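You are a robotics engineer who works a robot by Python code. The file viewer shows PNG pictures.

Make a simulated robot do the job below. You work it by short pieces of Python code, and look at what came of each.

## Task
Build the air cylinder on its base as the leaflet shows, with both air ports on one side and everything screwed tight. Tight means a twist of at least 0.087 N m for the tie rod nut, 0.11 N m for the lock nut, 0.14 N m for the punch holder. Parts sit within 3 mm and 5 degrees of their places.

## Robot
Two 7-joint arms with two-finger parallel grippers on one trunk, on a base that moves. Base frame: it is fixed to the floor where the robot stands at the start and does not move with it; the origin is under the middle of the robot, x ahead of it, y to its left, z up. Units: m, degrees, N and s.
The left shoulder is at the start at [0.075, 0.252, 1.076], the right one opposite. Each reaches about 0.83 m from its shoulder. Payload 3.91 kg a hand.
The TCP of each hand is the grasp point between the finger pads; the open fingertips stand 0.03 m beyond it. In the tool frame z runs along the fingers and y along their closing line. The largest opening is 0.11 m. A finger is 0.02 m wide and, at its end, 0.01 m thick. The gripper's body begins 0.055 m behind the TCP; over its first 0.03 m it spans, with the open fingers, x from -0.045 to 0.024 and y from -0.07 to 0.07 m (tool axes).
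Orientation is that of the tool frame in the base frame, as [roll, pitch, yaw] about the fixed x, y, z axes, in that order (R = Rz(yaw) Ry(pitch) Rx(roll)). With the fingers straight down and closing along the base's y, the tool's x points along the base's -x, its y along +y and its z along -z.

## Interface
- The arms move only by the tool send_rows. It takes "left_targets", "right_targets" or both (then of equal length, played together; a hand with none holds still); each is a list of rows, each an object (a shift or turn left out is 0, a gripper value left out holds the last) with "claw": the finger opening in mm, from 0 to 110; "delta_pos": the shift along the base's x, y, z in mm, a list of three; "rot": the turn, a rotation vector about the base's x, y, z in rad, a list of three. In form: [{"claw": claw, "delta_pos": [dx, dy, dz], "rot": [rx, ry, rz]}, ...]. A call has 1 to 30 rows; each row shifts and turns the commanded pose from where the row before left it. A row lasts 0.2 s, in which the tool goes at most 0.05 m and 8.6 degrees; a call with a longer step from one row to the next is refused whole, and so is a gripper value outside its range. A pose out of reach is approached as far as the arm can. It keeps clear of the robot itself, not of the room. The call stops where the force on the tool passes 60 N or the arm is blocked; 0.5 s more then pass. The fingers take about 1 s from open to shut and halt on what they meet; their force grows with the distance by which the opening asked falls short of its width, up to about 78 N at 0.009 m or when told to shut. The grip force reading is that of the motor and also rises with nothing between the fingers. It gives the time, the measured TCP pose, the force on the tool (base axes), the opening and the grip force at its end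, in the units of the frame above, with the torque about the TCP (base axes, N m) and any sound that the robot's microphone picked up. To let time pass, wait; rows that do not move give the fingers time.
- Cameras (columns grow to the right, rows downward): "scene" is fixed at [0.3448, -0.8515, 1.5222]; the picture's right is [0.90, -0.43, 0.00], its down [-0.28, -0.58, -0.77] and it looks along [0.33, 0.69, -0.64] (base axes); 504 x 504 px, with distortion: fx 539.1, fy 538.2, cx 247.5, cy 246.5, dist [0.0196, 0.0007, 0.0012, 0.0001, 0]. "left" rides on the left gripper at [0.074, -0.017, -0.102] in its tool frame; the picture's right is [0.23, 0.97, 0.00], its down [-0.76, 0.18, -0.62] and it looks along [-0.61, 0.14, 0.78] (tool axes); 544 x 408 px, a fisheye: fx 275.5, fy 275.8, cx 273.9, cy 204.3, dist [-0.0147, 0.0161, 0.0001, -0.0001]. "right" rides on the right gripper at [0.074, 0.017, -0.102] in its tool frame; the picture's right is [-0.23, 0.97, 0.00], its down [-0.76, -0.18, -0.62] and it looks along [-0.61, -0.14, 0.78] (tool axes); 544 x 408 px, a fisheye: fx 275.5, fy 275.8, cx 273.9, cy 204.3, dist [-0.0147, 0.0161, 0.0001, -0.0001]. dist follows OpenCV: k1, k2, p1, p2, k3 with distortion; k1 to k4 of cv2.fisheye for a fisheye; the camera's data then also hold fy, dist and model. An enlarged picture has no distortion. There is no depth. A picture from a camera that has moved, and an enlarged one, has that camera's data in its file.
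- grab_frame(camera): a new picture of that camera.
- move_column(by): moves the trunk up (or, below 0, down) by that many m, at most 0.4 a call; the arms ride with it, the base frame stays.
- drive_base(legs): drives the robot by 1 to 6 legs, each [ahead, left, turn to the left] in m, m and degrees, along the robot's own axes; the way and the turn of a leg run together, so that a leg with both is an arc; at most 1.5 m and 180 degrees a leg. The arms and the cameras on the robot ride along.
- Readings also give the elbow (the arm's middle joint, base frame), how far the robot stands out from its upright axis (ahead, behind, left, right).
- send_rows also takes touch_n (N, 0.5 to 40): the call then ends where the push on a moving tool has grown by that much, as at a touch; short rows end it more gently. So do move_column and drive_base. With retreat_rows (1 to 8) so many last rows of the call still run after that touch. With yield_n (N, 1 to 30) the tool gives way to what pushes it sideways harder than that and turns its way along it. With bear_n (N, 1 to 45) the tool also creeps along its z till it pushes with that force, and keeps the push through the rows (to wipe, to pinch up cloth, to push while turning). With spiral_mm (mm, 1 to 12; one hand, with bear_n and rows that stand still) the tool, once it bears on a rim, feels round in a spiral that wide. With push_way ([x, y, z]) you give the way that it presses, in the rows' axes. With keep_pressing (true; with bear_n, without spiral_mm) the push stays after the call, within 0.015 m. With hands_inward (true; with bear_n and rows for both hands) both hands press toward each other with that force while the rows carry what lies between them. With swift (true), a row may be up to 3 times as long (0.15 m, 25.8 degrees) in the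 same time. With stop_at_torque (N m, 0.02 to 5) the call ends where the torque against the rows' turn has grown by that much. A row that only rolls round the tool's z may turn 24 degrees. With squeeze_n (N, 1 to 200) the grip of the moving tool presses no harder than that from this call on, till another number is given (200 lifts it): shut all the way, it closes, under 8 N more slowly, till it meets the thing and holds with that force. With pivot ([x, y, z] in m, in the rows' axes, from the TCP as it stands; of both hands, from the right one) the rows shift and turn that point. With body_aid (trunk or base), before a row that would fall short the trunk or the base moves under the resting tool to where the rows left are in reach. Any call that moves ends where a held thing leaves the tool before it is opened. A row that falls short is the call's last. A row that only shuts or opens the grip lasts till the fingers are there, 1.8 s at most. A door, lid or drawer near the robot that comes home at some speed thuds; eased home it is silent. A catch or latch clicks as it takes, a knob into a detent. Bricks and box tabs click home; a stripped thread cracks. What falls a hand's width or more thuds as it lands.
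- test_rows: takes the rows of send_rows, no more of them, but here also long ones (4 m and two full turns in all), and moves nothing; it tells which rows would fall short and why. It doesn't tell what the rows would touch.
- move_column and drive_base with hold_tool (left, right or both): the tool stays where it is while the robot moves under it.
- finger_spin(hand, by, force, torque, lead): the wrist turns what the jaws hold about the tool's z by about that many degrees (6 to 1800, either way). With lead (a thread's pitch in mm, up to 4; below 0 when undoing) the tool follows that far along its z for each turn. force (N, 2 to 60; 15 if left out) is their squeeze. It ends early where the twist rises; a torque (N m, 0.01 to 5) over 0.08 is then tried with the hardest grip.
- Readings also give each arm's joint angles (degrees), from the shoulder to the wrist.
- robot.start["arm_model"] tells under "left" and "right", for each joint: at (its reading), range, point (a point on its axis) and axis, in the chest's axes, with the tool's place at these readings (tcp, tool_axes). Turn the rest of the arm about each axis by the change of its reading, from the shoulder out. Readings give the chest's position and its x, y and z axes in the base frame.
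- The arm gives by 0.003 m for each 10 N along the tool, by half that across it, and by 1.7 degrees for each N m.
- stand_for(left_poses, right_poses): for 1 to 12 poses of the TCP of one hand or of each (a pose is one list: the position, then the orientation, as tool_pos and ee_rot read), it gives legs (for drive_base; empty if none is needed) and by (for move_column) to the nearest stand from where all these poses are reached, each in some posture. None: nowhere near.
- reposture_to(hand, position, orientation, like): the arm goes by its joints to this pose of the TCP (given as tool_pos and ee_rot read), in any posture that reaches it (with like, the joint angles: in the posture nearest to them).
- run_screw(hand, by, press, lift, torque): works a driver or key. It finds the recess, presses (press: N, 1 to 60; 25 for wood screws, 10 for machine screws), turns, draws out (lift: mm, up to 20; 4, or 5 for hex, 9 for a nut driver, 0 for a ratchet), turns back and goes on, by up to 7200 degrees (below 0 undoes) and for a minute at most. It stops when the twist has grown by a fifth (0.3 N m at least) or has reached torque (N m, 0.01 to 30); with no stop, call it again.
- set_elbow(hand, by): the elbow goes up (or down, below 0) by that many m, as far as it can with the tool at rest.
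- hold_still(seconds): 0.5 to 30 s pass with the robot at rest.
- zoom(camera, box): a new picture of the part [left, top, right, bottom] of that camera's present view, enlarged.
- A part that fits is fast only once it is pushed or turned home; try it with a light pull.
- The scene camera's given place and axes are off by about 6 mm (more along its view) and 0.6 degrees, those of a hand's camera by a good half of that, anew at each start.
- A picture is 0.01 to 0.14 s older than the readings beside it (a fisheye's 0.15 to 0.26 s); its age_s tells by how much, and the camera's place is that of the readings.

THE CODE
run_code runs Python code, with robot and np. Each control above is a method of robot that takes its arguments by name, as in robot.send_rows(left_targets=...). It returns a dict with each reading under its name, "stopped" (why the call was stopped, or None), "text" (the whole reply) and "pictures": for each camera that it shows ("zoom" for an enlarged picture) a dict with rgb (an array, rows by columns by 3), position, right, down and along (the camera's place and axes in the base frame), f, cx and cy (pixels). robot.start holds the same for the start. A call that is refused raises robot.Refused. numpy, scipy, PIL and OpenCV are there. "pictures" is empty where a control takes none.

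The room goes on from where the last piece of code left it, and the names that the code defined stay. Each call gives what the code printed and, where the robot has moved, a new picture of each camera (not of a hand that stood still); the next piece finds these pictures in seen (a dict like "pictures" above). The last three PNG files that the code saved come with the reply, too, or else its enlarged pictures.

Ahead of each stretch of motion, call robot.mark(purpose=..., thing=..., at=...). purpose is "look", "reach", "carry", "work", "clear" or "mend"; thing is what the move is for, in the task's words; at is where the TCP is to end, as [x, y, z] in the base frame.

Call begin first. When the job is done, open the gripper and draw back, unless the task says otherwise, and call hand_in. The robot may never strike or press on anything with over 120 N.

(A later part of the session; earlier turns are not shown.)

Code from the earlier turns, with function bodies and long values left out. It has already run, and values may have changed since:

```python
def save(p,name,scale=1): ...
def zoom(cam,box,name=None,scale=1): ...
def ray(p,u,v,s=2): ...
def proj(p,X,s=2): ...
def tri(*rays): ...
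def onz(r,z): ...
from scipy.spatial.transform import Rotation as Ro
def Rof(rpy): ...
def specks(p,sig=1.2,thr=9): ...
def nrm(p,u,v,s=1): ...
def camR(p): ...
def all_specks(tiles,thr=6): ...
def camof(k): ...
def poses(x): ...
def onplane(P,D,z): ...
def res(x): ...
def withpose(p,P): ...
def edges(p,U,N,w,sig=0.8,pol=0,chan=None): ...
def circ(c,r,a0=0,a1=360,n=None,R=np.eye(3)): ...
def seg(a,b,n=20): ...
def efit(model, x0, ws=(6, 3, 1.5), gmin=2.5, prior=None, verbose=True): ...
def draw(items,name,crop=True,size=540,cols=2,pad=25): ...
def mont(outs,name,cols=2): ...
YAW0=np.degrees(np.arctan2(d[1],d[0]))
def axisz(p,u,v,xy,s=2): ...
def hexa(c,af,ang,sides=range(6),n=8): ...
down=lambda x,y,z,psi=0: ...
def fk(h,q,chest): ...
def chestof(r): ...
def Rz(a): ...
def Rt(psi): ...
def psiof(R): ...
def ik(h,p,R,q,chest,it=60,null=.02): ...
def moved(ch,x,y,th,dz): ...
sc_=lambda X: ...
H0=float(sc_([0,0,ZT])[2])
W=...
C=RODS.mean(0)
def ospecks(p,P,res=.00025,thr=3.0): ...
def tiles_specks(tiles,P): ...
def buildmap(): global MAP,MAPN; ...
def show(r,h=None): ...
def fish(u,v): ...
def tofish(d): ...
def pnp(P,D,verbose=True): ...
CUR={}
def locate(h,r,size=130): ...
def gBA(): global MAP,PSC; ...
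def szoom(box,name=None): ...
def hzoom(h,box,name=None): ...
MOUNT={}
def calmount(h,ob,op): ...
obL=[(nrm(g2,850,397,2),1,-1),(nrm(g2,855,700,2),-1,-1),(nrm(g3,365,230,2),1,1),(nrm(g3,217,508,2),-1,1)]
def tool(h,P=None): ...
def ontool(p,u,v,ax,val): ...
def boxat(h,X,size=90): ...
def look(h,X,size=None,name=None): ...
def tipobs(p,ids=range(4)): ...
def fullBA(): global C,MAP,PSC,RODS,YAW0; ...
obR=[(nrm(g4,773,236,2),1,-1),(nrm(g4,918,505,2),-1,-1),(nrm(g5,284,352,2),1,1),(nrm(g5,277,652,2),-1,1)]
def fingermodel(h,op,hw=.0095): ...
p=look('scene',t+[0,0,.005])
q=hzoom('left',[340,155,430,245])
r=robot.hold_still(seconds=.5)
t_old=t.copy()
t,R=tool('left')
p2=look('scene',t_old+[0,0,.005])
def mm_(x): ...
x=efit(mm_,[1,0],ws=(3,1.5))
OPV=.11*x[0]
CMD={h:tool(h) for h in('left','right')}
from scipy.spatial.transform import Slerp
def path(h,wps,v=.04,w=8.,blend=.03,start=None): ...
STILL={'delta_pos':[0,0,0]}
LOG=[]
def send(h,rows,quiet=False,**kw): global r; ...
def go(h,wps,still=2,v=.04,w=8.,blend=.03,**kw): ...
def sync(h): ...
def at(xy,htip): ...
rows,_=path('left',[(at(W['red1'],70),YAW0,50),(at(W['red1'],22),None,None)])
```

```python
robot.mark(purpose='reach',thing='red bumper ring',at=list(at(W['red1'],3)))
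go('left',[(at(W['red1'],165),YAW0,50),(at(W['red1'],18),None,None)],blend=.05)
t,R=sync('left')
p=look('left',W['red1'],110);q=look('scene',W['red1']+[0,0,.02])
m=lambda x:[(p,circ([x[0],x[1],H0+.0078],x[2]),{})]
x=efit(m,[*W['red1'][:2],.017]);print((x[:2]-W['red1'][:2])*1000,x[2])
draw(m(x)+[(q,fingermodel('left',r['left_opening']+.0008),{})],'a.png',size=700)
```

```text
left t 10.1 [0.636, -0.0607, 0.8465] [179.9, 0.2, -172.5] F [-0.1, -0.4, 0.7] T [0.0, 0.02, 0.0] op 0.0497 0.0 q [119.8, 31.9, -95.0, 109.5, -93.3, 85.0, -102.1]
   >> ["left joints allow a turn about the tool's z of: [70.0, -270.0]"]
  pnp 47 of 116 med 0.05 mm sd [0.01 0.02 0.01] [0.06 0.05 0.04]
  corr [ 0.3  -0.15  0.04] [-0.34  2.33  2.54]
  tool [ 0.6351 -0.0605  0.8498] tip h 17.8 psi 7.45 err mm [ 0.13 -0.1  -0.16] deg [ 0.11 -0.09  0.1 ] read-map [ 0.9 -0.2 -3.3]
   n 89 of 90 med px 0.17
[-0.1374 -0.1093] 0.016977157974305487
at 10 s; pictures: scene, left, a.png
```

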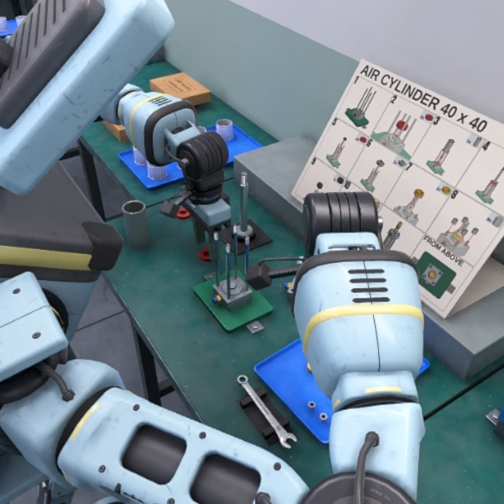

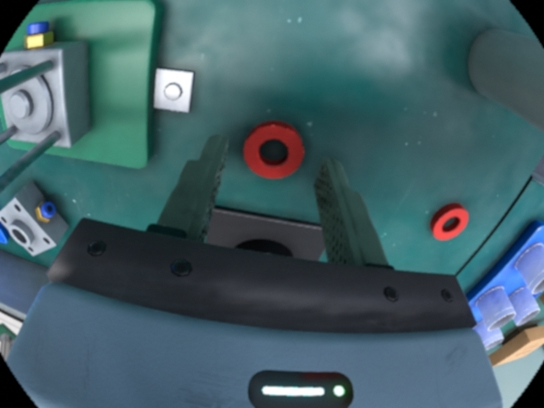

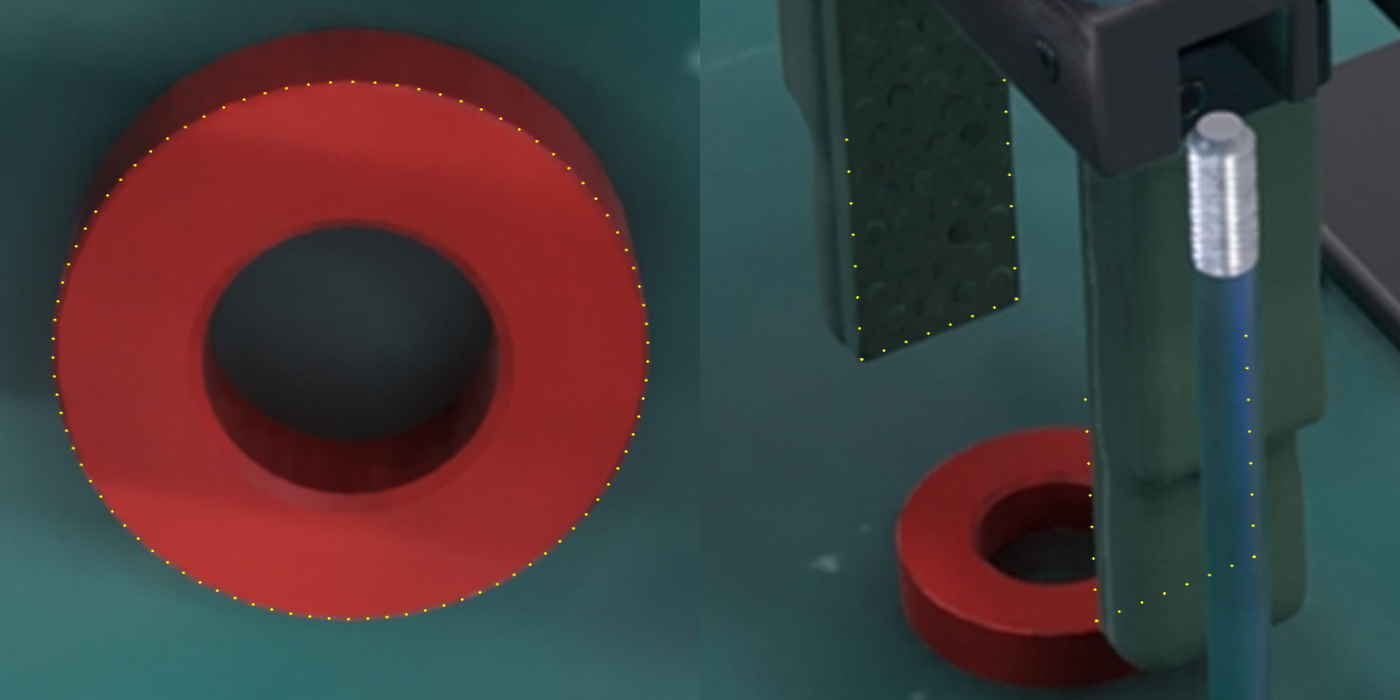

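```python
W['red1'][:2]=x[:2]
def grip(c): return {'delta_pos':[0,0,0],'claw':c}
rows,end=path('left',[(at(W['red1'],2.5),YAW0,None)],v=.012)
send('left',rows+[STILL,grip(0),STILL],squeeze_n=15);CMD['left']=end
def held(h,rad,ztop,size=110,arcs=((-60,60),(120,240)),ws=(6,3,1.5),opts={},name='a.png',free_tilt=False):
    """circle of radius rad on a held part, fitted in the tool frame"""
    Rm,tm=MOUNT[h];u=tofish((np.array([0,0,ztop])-tm)@Rm);lo=np.clip(np.round(u-size/2),0,[544-size,408-size])
    p=withpose(zoom(h,[*lo,*(lo+size)]),(Rm,tm))
    m=lambda x:[(p,circ(x[:3],rad,a,b,R=Ro.from_rotvec([x[3],x[4],0]).as_matrix()),opts) for a,b in arcs]
    x=efit(m,[0,0,ztop,0,0],ws=ws,prior=lambda x:x[3:]*(1 if free_tilt else 1e4))
    print('  held (tool frame) mm',(x[:3]*1000).round(2),'tilt',np.degrees(x[3:]).round(2))
    if name: draw(m(x),name,size=600)
    return x
hx=held('left',.01698,.0247,free_tilt=True)
```

```text
left t 12.5 [0.6363, -0.0608, 0.8292] [-179.8, -0.2, -172.6] F [0.1, 0.1, 0.3] T [0.0, 0.02, 0.0] op 0.0326 8.9 q [118.2, 31.9, -95.7, 109.1, -94.8, 83.8, -102.3]
   >> ["left joints allow a turn about the tool's z of: [70.0, -270.0]"]
   n 61 of 60 med px 0.17
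  held (tool frame) mm [-0.15 -0.07 24.75] tilt [-0.17  0.  ]
at 13 s; pictures: scene, left, a.png
```

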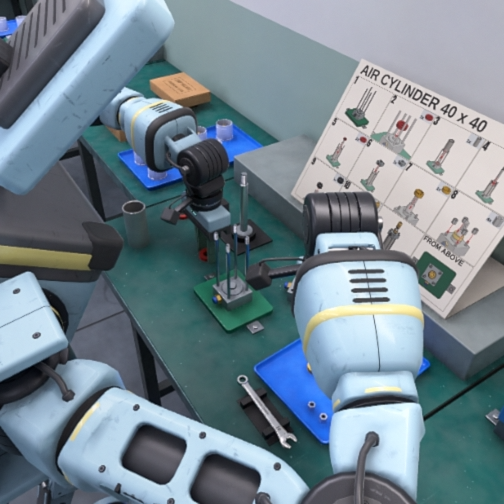

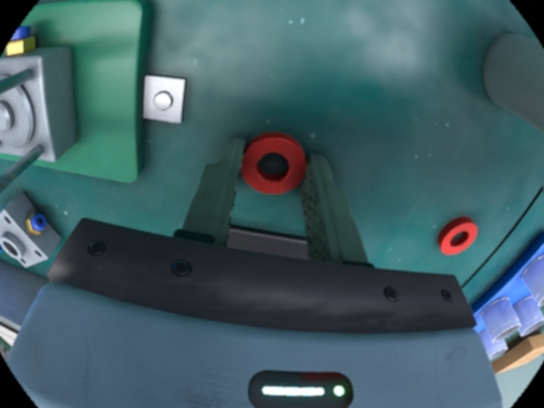

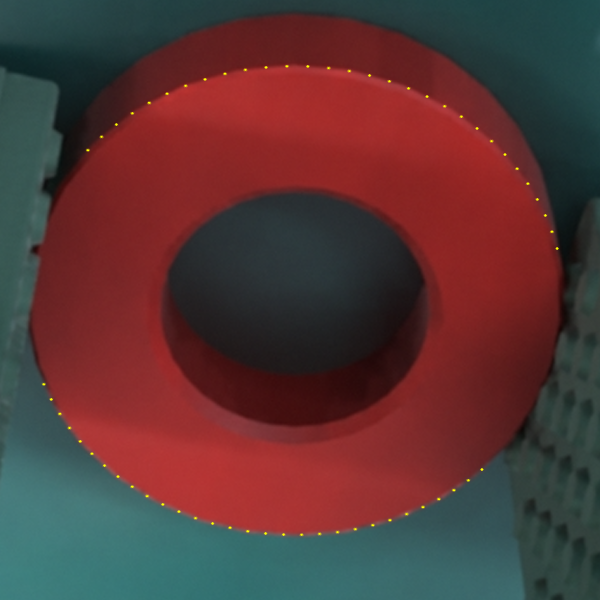

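```python
robot.mark(purpose='carry',thing='red bumper ring',at=list(at(C,78)))
go('left',[(at(W['red1'],195),YAW0,None),(at(C,195),None,None),(at(C,168),None,None)],blend=.06)
t,R=sync('left')
hx=held('left',.01698,.0247,free_tilt=True)
print('bumper-axis',((t+R@hx[:3]-C)*1000).round(2))
q=look('scene',C,name='b.png')
```

```text
left t 14.2 [0.6329, -0.1166, 1.0224] [-179.9, -0.1, -172.6] F [0.0, -0.1, 1.2] T [-0.02, 0.02, 0.03] op 0.0225 0.1 q [135.3, 22.4, -82.9, 101.9, -74.6, 99.1, -98.4]
STOPPED: stopped in row 7 (left hand): the held thing left the tool; the commanded pose is now the measured one
   >> ["left joints allow a turn about the tool's z of: [70.0, -280.0]", 'heard: thud', 'stopped in row 7 (left hand): the held thing left the tool; the commanded pose is now the measured one']
  pnp 80 of 180 med 0.08 mm sd [0.02 0.03 0.01] [0.2  0.13 0.07]
  corr [ 0.28 -0.23  0.04] [0.68 1.01 1.08]
  tool [ 0.6318 -0.1146  1.0258] tip h 193.8 psi 7.47 err mm [ 4.07 86.11 25.8 ] deg [-0.21  0.01  0.12] read-map [ 1.1 -2.  -3.4]
   n 10 of 60 med px 0.14
  held (tool frame) mm [ 5.8  -1.55 14.  ] tilt [-2.68 11.16]
bumper-axis [-1.48 83.77 49.43]
at 15 s; pictures: scene, left, a.png, b.png
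```

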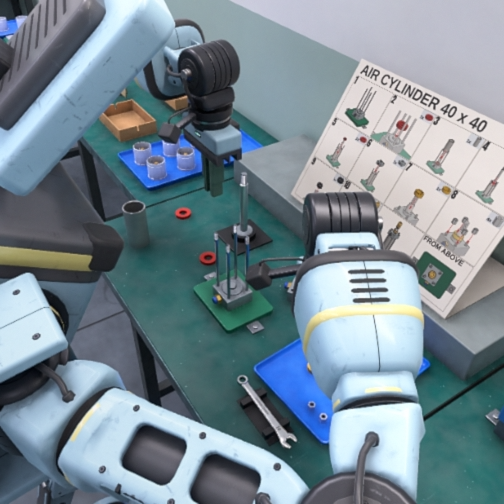

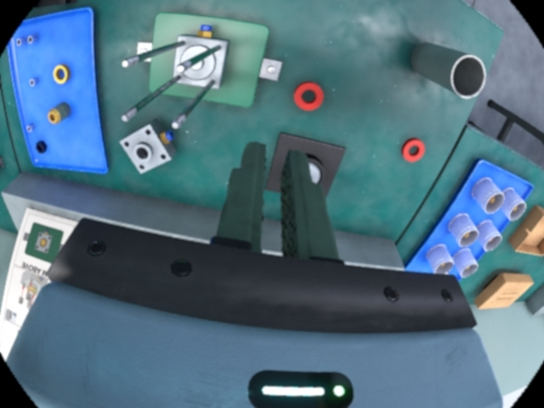

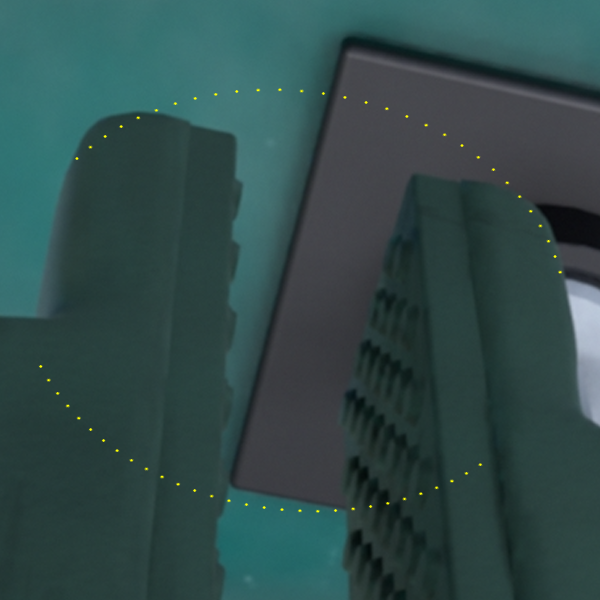

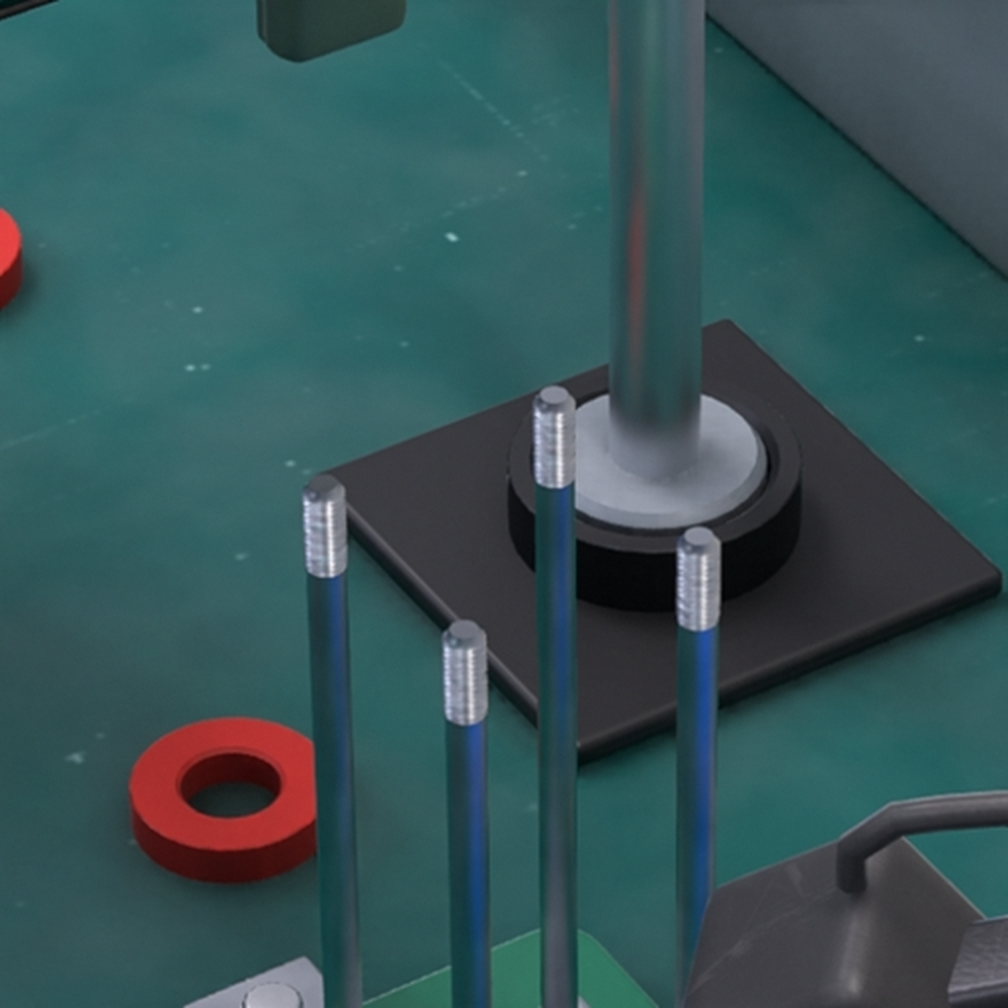

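```python
X=onz(ray(q,230,783),H0+.0078);p=look('left',X)
m=lambda x:[(p,circ([x[0],x[1],H0+.0078],x[2]),{}),(q,circ([x[0],x[1],H0+.0078],x[2],20,290),{})]
x=efit(m,[*X[:2],.017]);print(x);W['red1'][:2]=x[:2]
robot.mark(purpose='mend',thing='red bumper ring',at=list(at(W['red1'],0)))
go('left',[(at(W['red1'],150),YAW0,48),(at(W['red1'],10),None,None)],blend=.05,still=0)
go('left',[(at(W['red1'],0),YAW0,48)],v=.006,still=3)
t,R=sync('left')
```

```text
n 157 of 157 med px 0.3
[ 0.6321 -0.0717  0.0169]
left t 17.0 [0.6329, -0.0725, 0.8364] [-179.9, -0.2, -172.6] F [0.1, -1.3, -0.2] T [0.01, -0.02, -0.01] op 0.0477 0.0 q [118.1, 30.3, -94.3, 109.4, -94.5, 85.3, -100.6]
   >> ["left joints allow a turn about the tool's z of: [70.0, -270.0]"]
left t 18.2 [0.6338, -0.0731, 0.8303] [-180.0, 0.1, -172.4] F [0.0, 0.6, 3.3] T [0.06, 0.01, 0.01] op 0.0479 0.5 q [117.4, 30.2, -94.7, 109.2, -95.5, 84.8, -100.6]
   >> ["left joints allow a turn about the tool's z of: [70.0, -270.0]"]
  pnp 37 of 64 med 0.04 mm sd [0.01 0.02 0.01] [0.06 0.04 0.04]
  corr [ 0.34 -0.07  0.03] [0.57 0.93 1.92]
  tool [ 0.6317 -0.0723  0.8334] tip h 1.4 psi 7.50 err mm [-0.38 -0.56  1.44] deg [-0.02 -0.04  0.15] read-map [ 2.1 -0.8 -3.1]
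at 18 s; pictures: scene, left, 156_zoom.png, 157_zoom.png, 158_zoom.png
```

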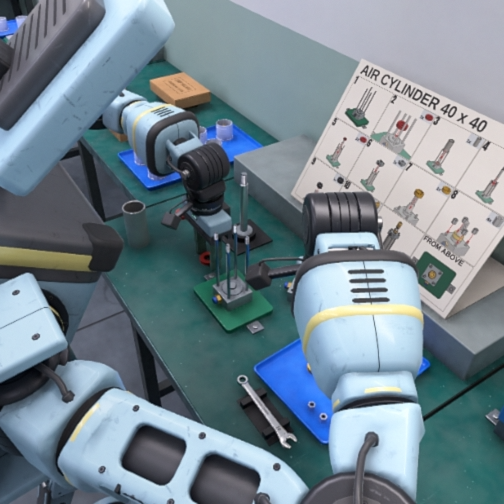

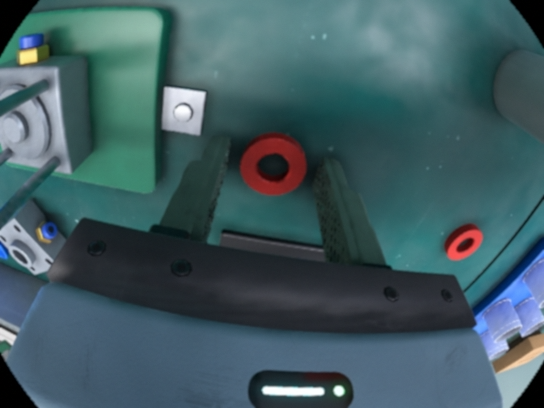

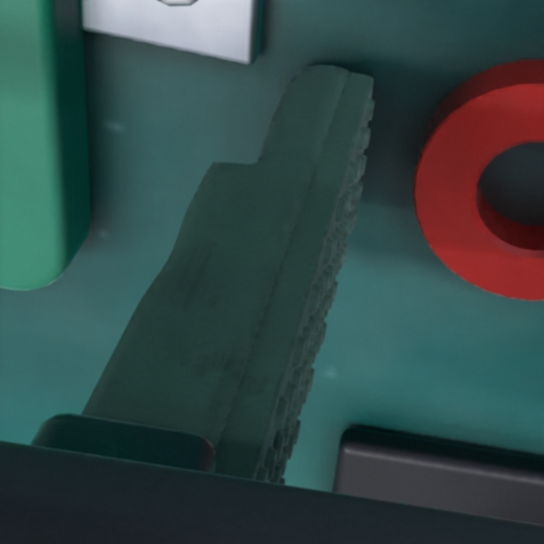

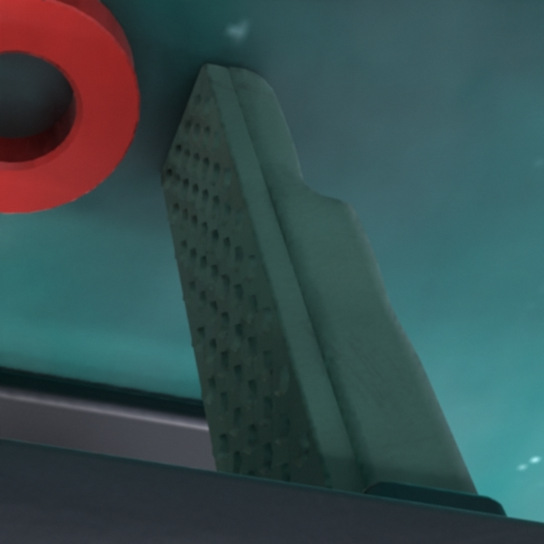

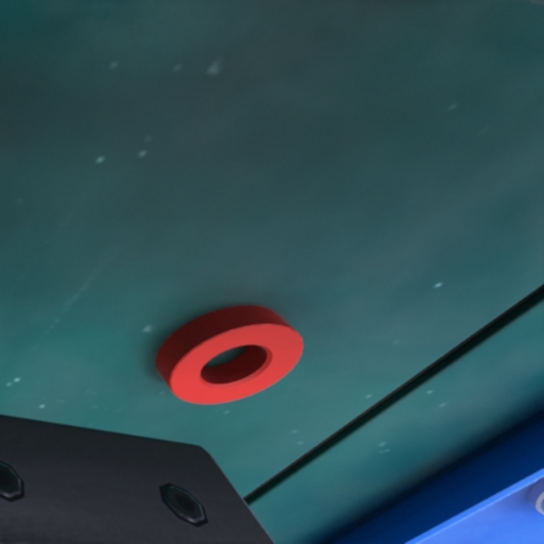

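```python
CMD['left']=(np.array([t[0],t[1],H0+.03+.0002]),R)
rows,end=path('left',[(at(W['red1'],1.6),YAW0,None)],v=.012)
send('left',rows+[grip(0),STILL,STILL],squeeze_n=15);CMD['left']=end
hx=held('left',.01698,.0238,free_tilt=True)
go('left',[(at(W['red1'],8),YAW0,None)],v=.01)
hx=held('left',.01698,hx[2],free_tilt=True,name='b.png')
```

```text
left t 20.1 [0.6347, -0.0723, 0.83] [180.0, -0.1, -173.1] F [0.0, -0.9, -0.2] T [0.03, -0.02, -0.02] op 0.0319 15.1 q [117.4, 30.3, -94.7, 109.2, -95.5, 84.8, -101.0]
   >> ["left joints allow a turn about the tool's z of: [70.0, -270.0]"]
   n 61 of 60 med px 0.18
  held (tool frame) mm [ 0.81 -0.02 23.33] tilt [0.05 0.18]
left t 21.0 [0.6342, -0.0722, 0.837] [180.0, -0.1, -173.1] F [0.4, 0.6, -0.5] T [-0.01, 0.02, 0.0] op 0.0319 15.7 q [118.0, 30.4, -94.2, 109.4, -94.8, 85.4, -101.0]
   >> ["left joints allow a turn about the tool's z of: [70.0, -270.0]"]
   n 61 of 60 med px 0.16
  held (tool frame) mm [ 0.71 -0.   23.54] tilt [0.08 0.03]
at 21 s; pictures: scene, left, a.png, b.png
```

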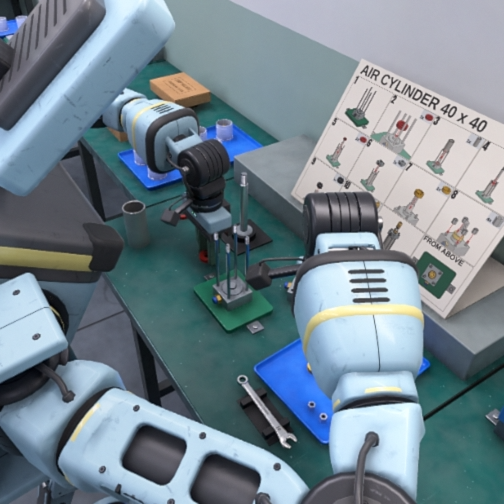

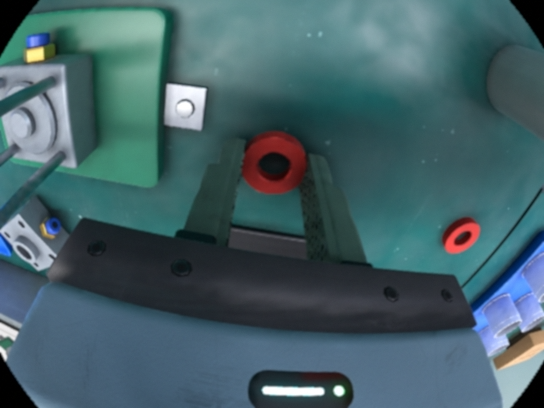

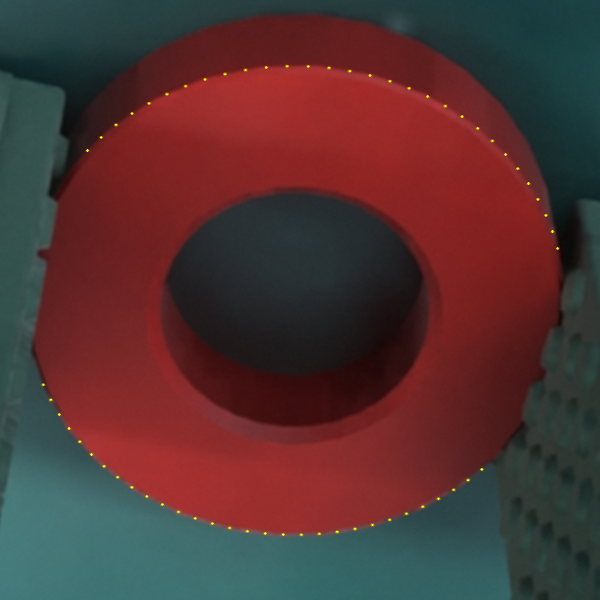

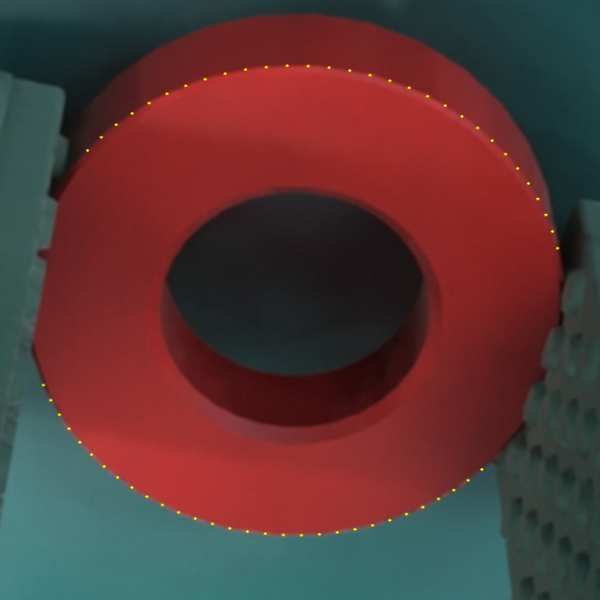

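```python
robot.mark(purpose='carry',thing='red bumper ring',at=list(at(C,78)))
go('left',[(at(W['red1'],70),YAW0,None)],v=.018,still=1)
hx=held('left',.01698,hx[2],free_tilt=True,name='b.png')
```

```text
left t 22.3 [0.6345, -0.0726, 0.8978] [180.0, -0.1, -173.1] F [0.1, 0.6, -0.4] T [-0.02, -0.02, -0.03] op 0.0319 15.8 q [123.7, 30.7, -90.5, 110.0, -88.0, 89.9, -101.0]
   >> ["left joints allow a turn about the tool's z of: [70.0, -270.0]"]
   n 61 of 60 med px 0.15
  held (tool frame) mm [ 0.78 -0.02 23.36] tilt [-0.03 -0.03]
at 22 s; pictures: scene, left, b.png
```

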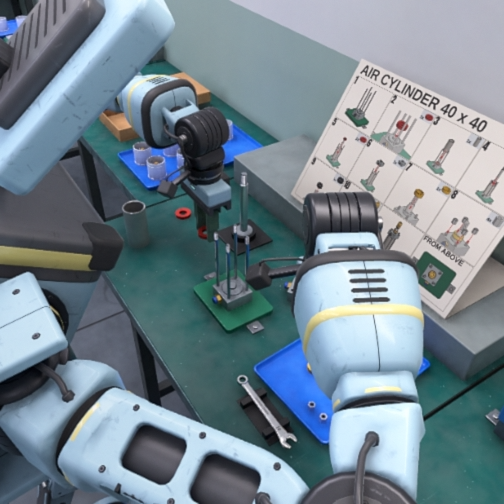

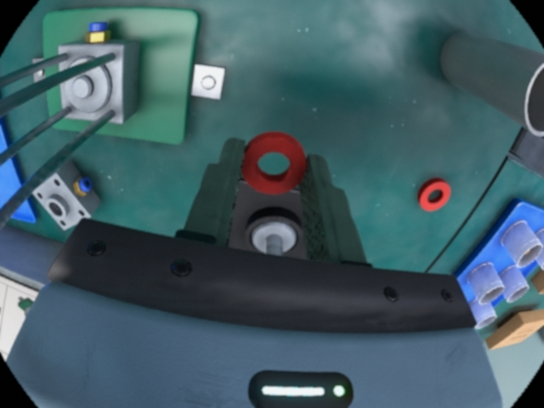

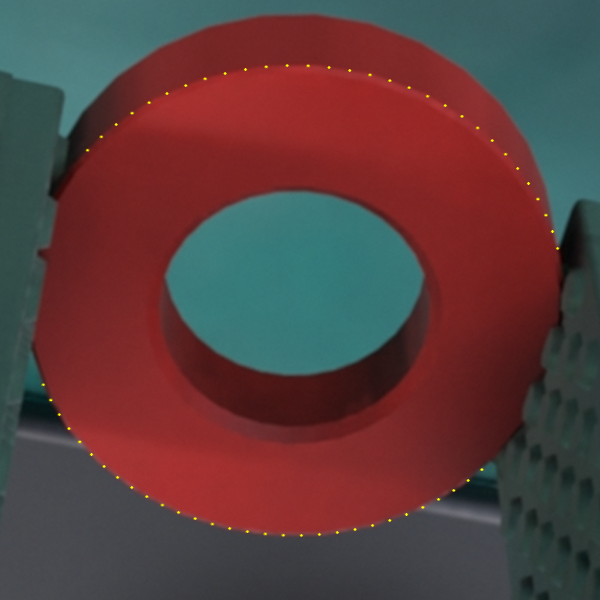

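```python
go('left',[(at(W['red1'],190),YAW0,None),(at(C,190),None,None),(at(C,168),None,None)],v=.024,blend=.06)
t,R=sync('left')
hx=held('left',.01698,hx[2],free_tilt=True)
print('bumper-axis',((t+R@hx[:3]-C)*1000).round(2))
q=look('scene',C,name='b.png')
```

```text
left t 25.4 [0.6281, -0.2018, 0.9953] [180.0, -0.1, -173.0] F [0.6, 0.2, -0.6] T [-0.01, -0.01, -0.05] op 0.0319 15.7 q [133.9, 9.1, -85.1, 95.6, -77.0, 95.6, -92.7]
   >> ["left joints allow a turn about the tool's z of: [80.0, -280.0]"]
  pnp 126 of 144 med 0.09 mm sd [0.   0.01 0.  ] [0.05 0.04 0.02]
  corr [ 0.32 -0.06  0.06] [-0.05  1.56  0.44]
  tool [ 0.628  -0.2011  1.0005] tip h 168.5 psi 7.10 err mm [ 0.28 -0.46  0.49] deg [ 0.05 -0.02 -0.26] read-map [ 0.1 -0.7 -5.2]
   n 61 of 60 med px 0.16
  held (tool frame) mm [ 0.74  0.   23.51] tilt [0.07 0.31]
bumper-axis [-0.44 -0.52 14.61]
at 25 s; pictures: scene, left, a.png, b.png
```

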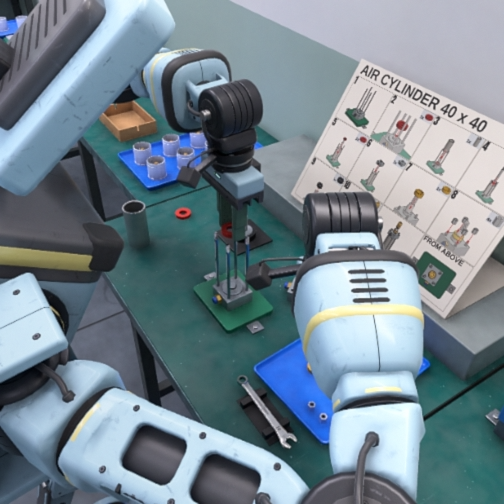

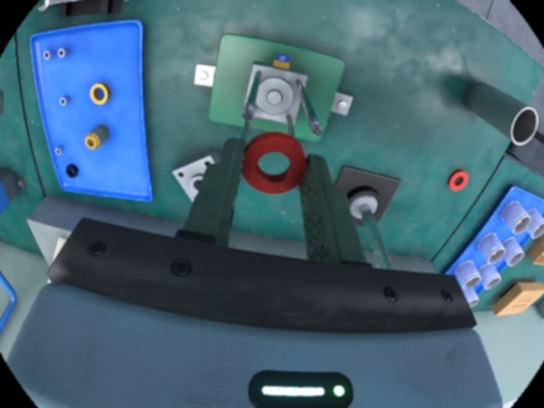

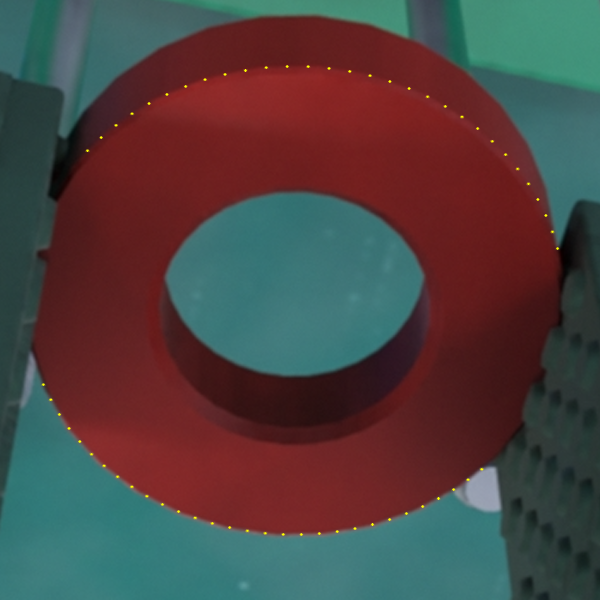

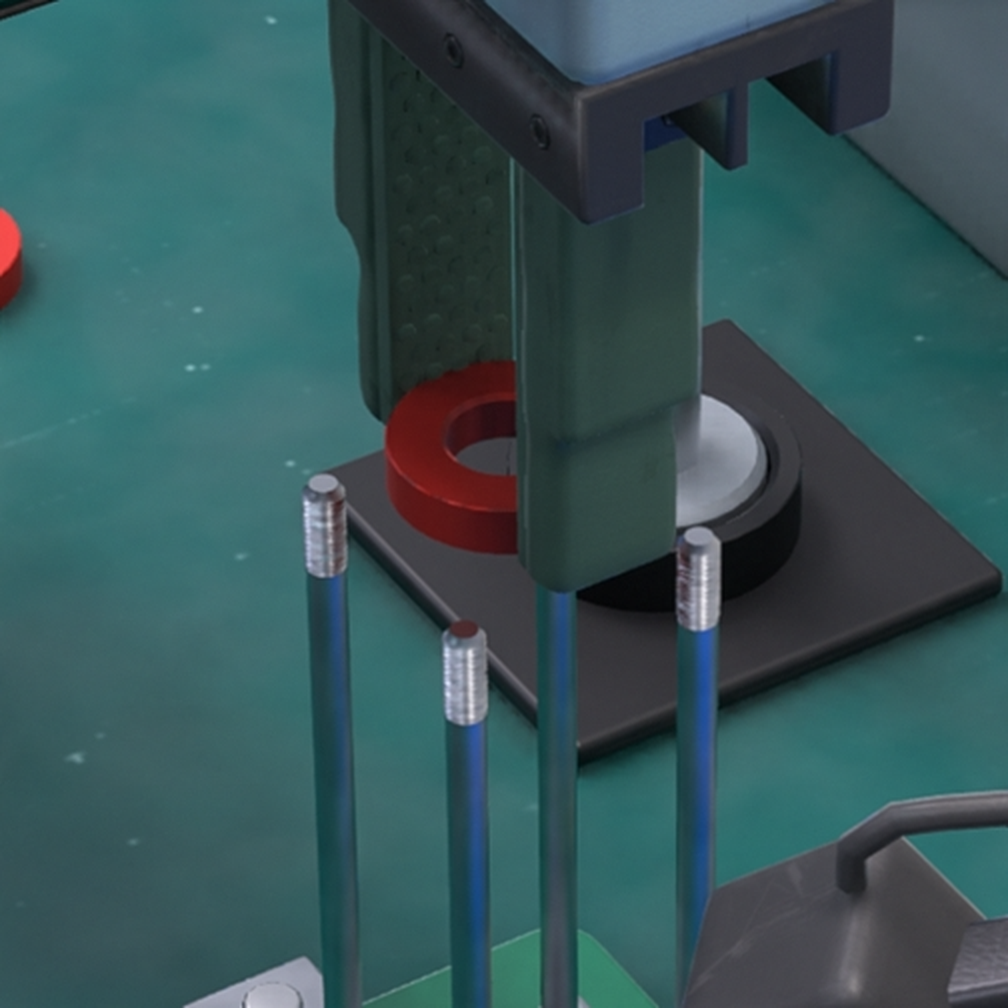

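```python
def over(xy,htip,hx,psi): return at(xy,htip)-Rt(psi)@np.array([hx[0],hx[1],0])
go('left',[(over(C,160,hx,YAW0),YAW0,None),(over(C,96,hx,YAW0),None,None)],v=.018,still=0)
go('left',[(over(C,78,hx,YAW0),YAW0,None)],v=.005,touch_n=3)
t,R=sync('left')
hx=held('left',.01698,hx[2],free_tilt=True)
print('bumper-axis',((t+R@hx[:3]-C)*1000).round(2))
q=look('scene',C-[0,0,.05],100,name='b.png')
```

```text
left t 27.0 [0.6306, -0.2002, 0.9234] [-180.0, -0.1, -172.6] F [0.1, 0.0, 0.2] T [0.0, 0.04, 0.0] op 0.0319 15.2 q [127.5, 9.8, -89.9, 98.7, -84.0, 90.2, -90.9]
   >> ["left joints allow a turn about the tool's z of: [80.0, -290.0]"]
left t 28.5 [0.6295, -0.2007, 0.9043] [-180.0, -0.1, -172.6] F [0.4, 0.1, -0.2] T [0.01, 0.01, 0.01] op 0.0319 15.3 q [125.8, 9.8, -91.3, 99.0, -85.9, 88.8, -90.8]
   >> ["left joints allow a turn about the tool's z of: [80.0, -290.0]"]
  pnp 101 of 107 med 0.07 mm sd [0.   0.01 0.  ] [0.05 0.03 0.03]
  corr [ 0.36 -0.07  0.02] [0.16 1.72 2.07]
  tool [ 0.6282 -0.2002  0.9087] tip h 76.7 psi 7.58 err mm [-0.23  0.39 -1.27] deg [ 0.03 -0.04  0.23] read-map [ 1.3 -0.5 -4.4]
   n 61 of 60 med px 0.15
  held (tool frame) mm [ 0.75 -0.   23.49] tilt [0.09 0.34]
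bumper-axis [ -0.22   0.39 -77.13]
at 29 s; pictures: scene, left, a.png, b.png
```

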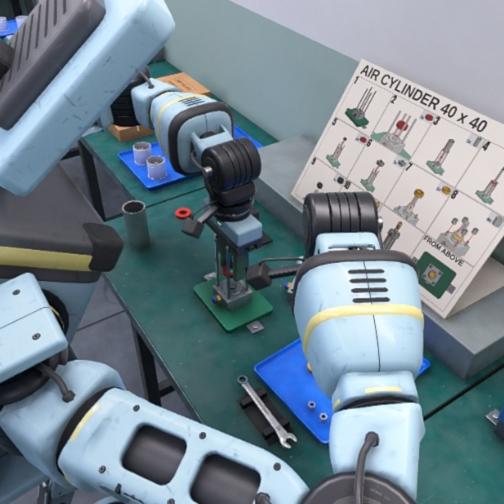

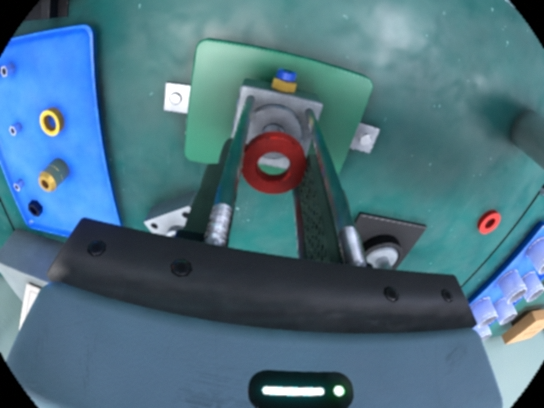

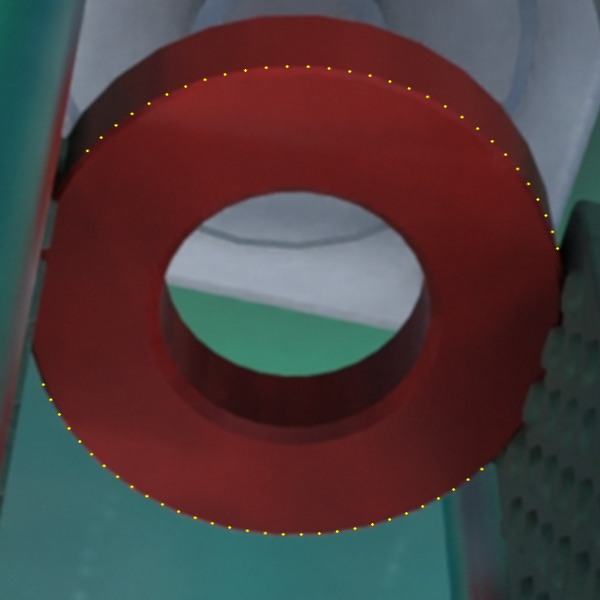

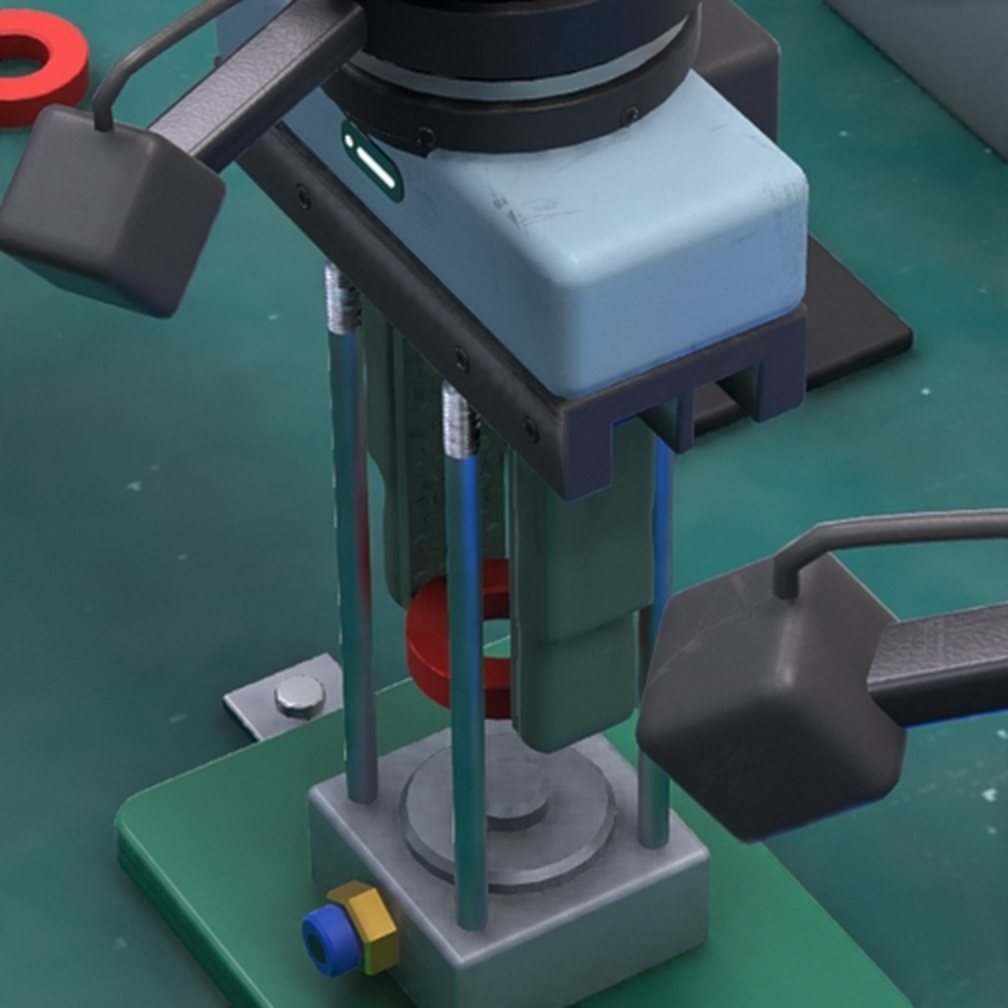

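```python
robot.mark(purpose='clear',thing='red bumper ring',at=list(t))
send('left',[grip(60),STILL])
q=look('scene',C-[0,0,.11]);p=look('left',at(C,15))
m=lambda x:[(p,circ(x[:3],.01698,a,b),{}) for a,b in((-50,60),(130,240))]+[(q,circ(x[:3],.01698,120,330),{})]
x=efit(m,[*C[:2],H0+.048]);print((x-[*C[:2],H0])*1000);draw(m(x),'a.png',size=700,pad=60)
```

```text
left t 29.5 [0.6295, -0.2007, 0.9043] [-180.0, -0.1, -172.6] F [0.1, -0.2, 1.0] T [0.01, 0.0, 0.03] op 0.0599 0.1 q [125.8, 9.8, -91.3, 99.0, -85.8, 88.8, -90.8]
   >> ["left joints allow a turn about the tool's z of: [80.0, -290.0]"]
   n 27 of 106 med px 0.95
[ 0.4833 -0.5201 47.3518]
at 30 s; pictures: scene, left, a.png
```

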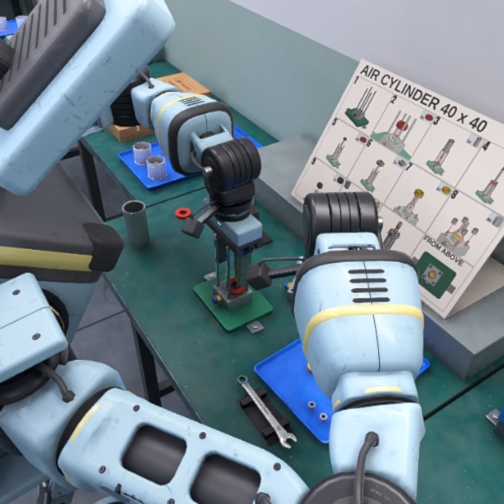

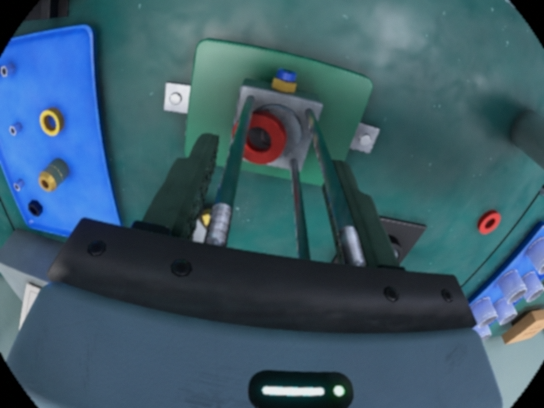

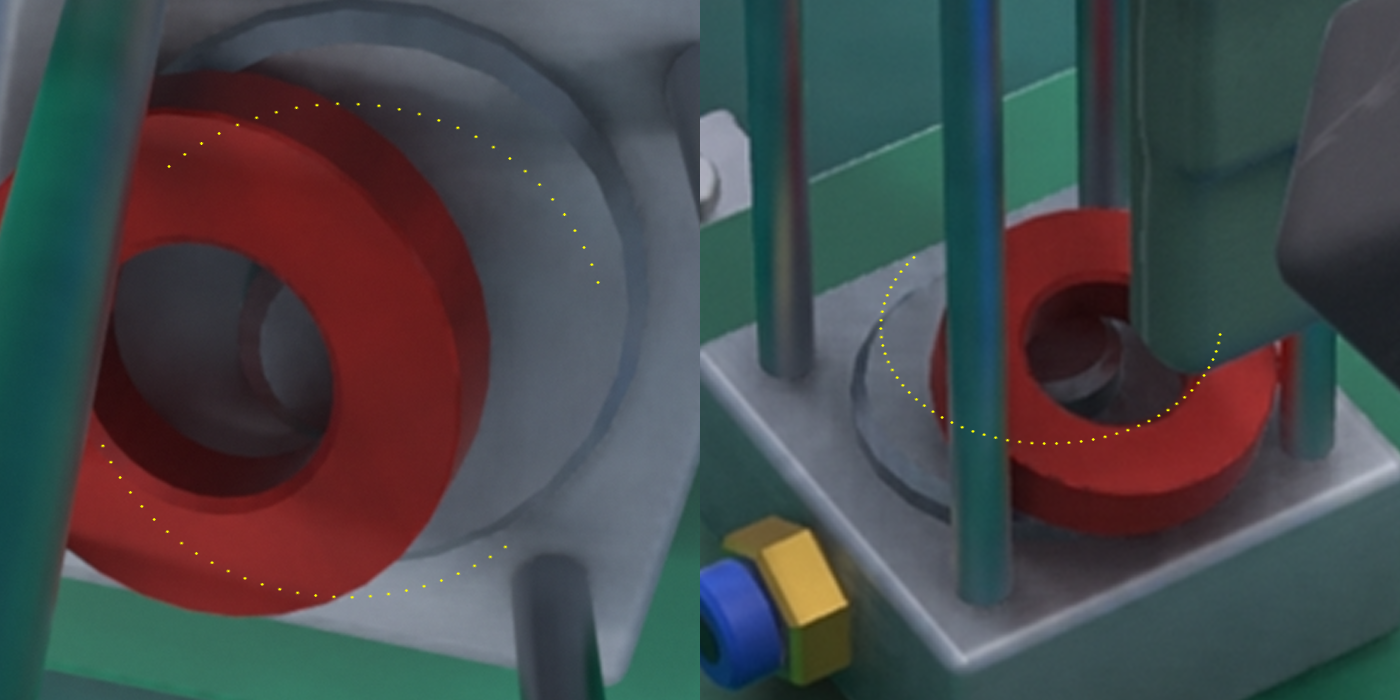

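```python
RB=Rz(YAW0);C00=np.array([C[0],C[1],H0])
def B(x,y,h): return C00+RB@np.array([x,y,h])/1000
def toB(X): return RB.T@(np.asarray(X)-C00)*1000
RED={'chan':[1,-.5,-.5],'pol':-1}
def ringm(x):
    Rr=RB@Ro.from_rotvec(np.radians([x[3],x[4],0])).as_matrix()
    return [(p,circ(B(*x[:3]),.01698,-45,70,R=Rr),RED),(p,circ(B(*x[:3]),.01698,110,200,R=Rr),{}),(q,circ(B(*x[:3]),.01698,205,310,R=Rr),{}),(q,circ(B(*x[:3]),.01698,60,100,R=Rr),RED)]
x=efit(ringm,[0,-13,50,14,0],ws=(12,6,3,1.5),gmin=1.5);print(x);draw(ringm(x),'a.png',size=700,pad=40)
tipB=lambda x,y,h:B(x,y,h+30)
wps=[(tipB(0,-20,80),YAW0,110),(tipB(0,-99,80),None,None),(tipB(0,-99,40.5),None,None)]
rows,_=path('left',wps,v=.02,blend=.012);print(robot.test_rows(left_targets=rows)['text'])
print(toB(tool('right')[0]))
```

```text
n 81 of 86 med px 0.15
[ 1.9361 -9.5238 50.2951 15.65    2.4911]
every row is in reach
[ -30.8475 -271.9758  181.3004]
at 30 s; pictures: scene, a.png
```

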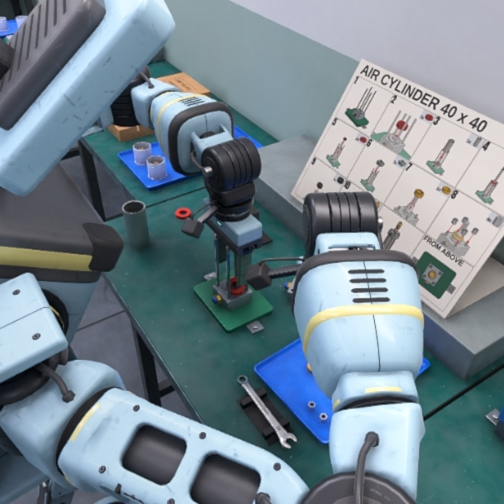

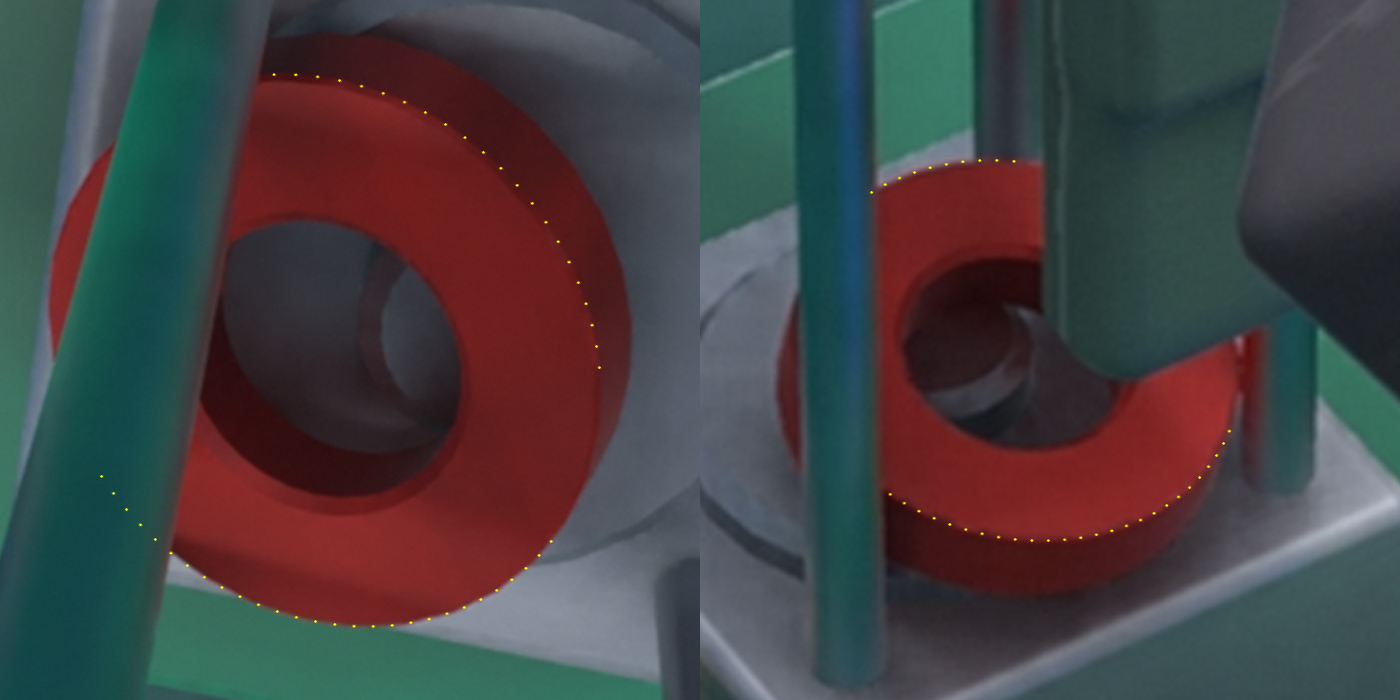

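```python
robot.mark(purpose='mend',thing='red bumper ring',at=list(tipB(-.5,-83,42.3)))
go('left',[(tipB(0,-20,80),YAW0,110),(tipB(1,-96,80),None,None),(tipB(1,-96,42),None,None)],v=.018,blend=.012)
t,R=sync('left');print(toB(t))
p=look('left',B(0,-10,45),90,name='a.png');q=look('scene',B(0,-40,80),140,name='b.png')
```

```text
left t 31.9 [0.6424, -0.2969, 0.8721] [-180.0, 0.0, -172.8] F [-1.0, -0.8, 0.6] T [0.01, -0.03, 0.0] op 0.1095 0.0 q [123.3, -7.2, -94.2, 80.9, -87.5, 85.9, -92.2]
   >> ["left joints allow a turn about the tool's z of: [80.0, -260.0]"]
  pnp 78 of 85 med 0.07 mm sd [0.   0.01 0.  ] [0.04 0.03 0.02]
  corr [ 0.33 -0.12 -0.04] [-0.03  2.    2.16]
  tool [ 0.6413 -0.2959  0.8751] tip h 43.1 psi 7.30 err mm [ 0.28 -0.17  1.08] deg [ 0.03  0.01 -0.06] read-map [ 1.1 -1.  -3. ]
[  1.2553 -96.2015  73.0767]
at 32 s; pictures: scene, left, a.png, b.png
```

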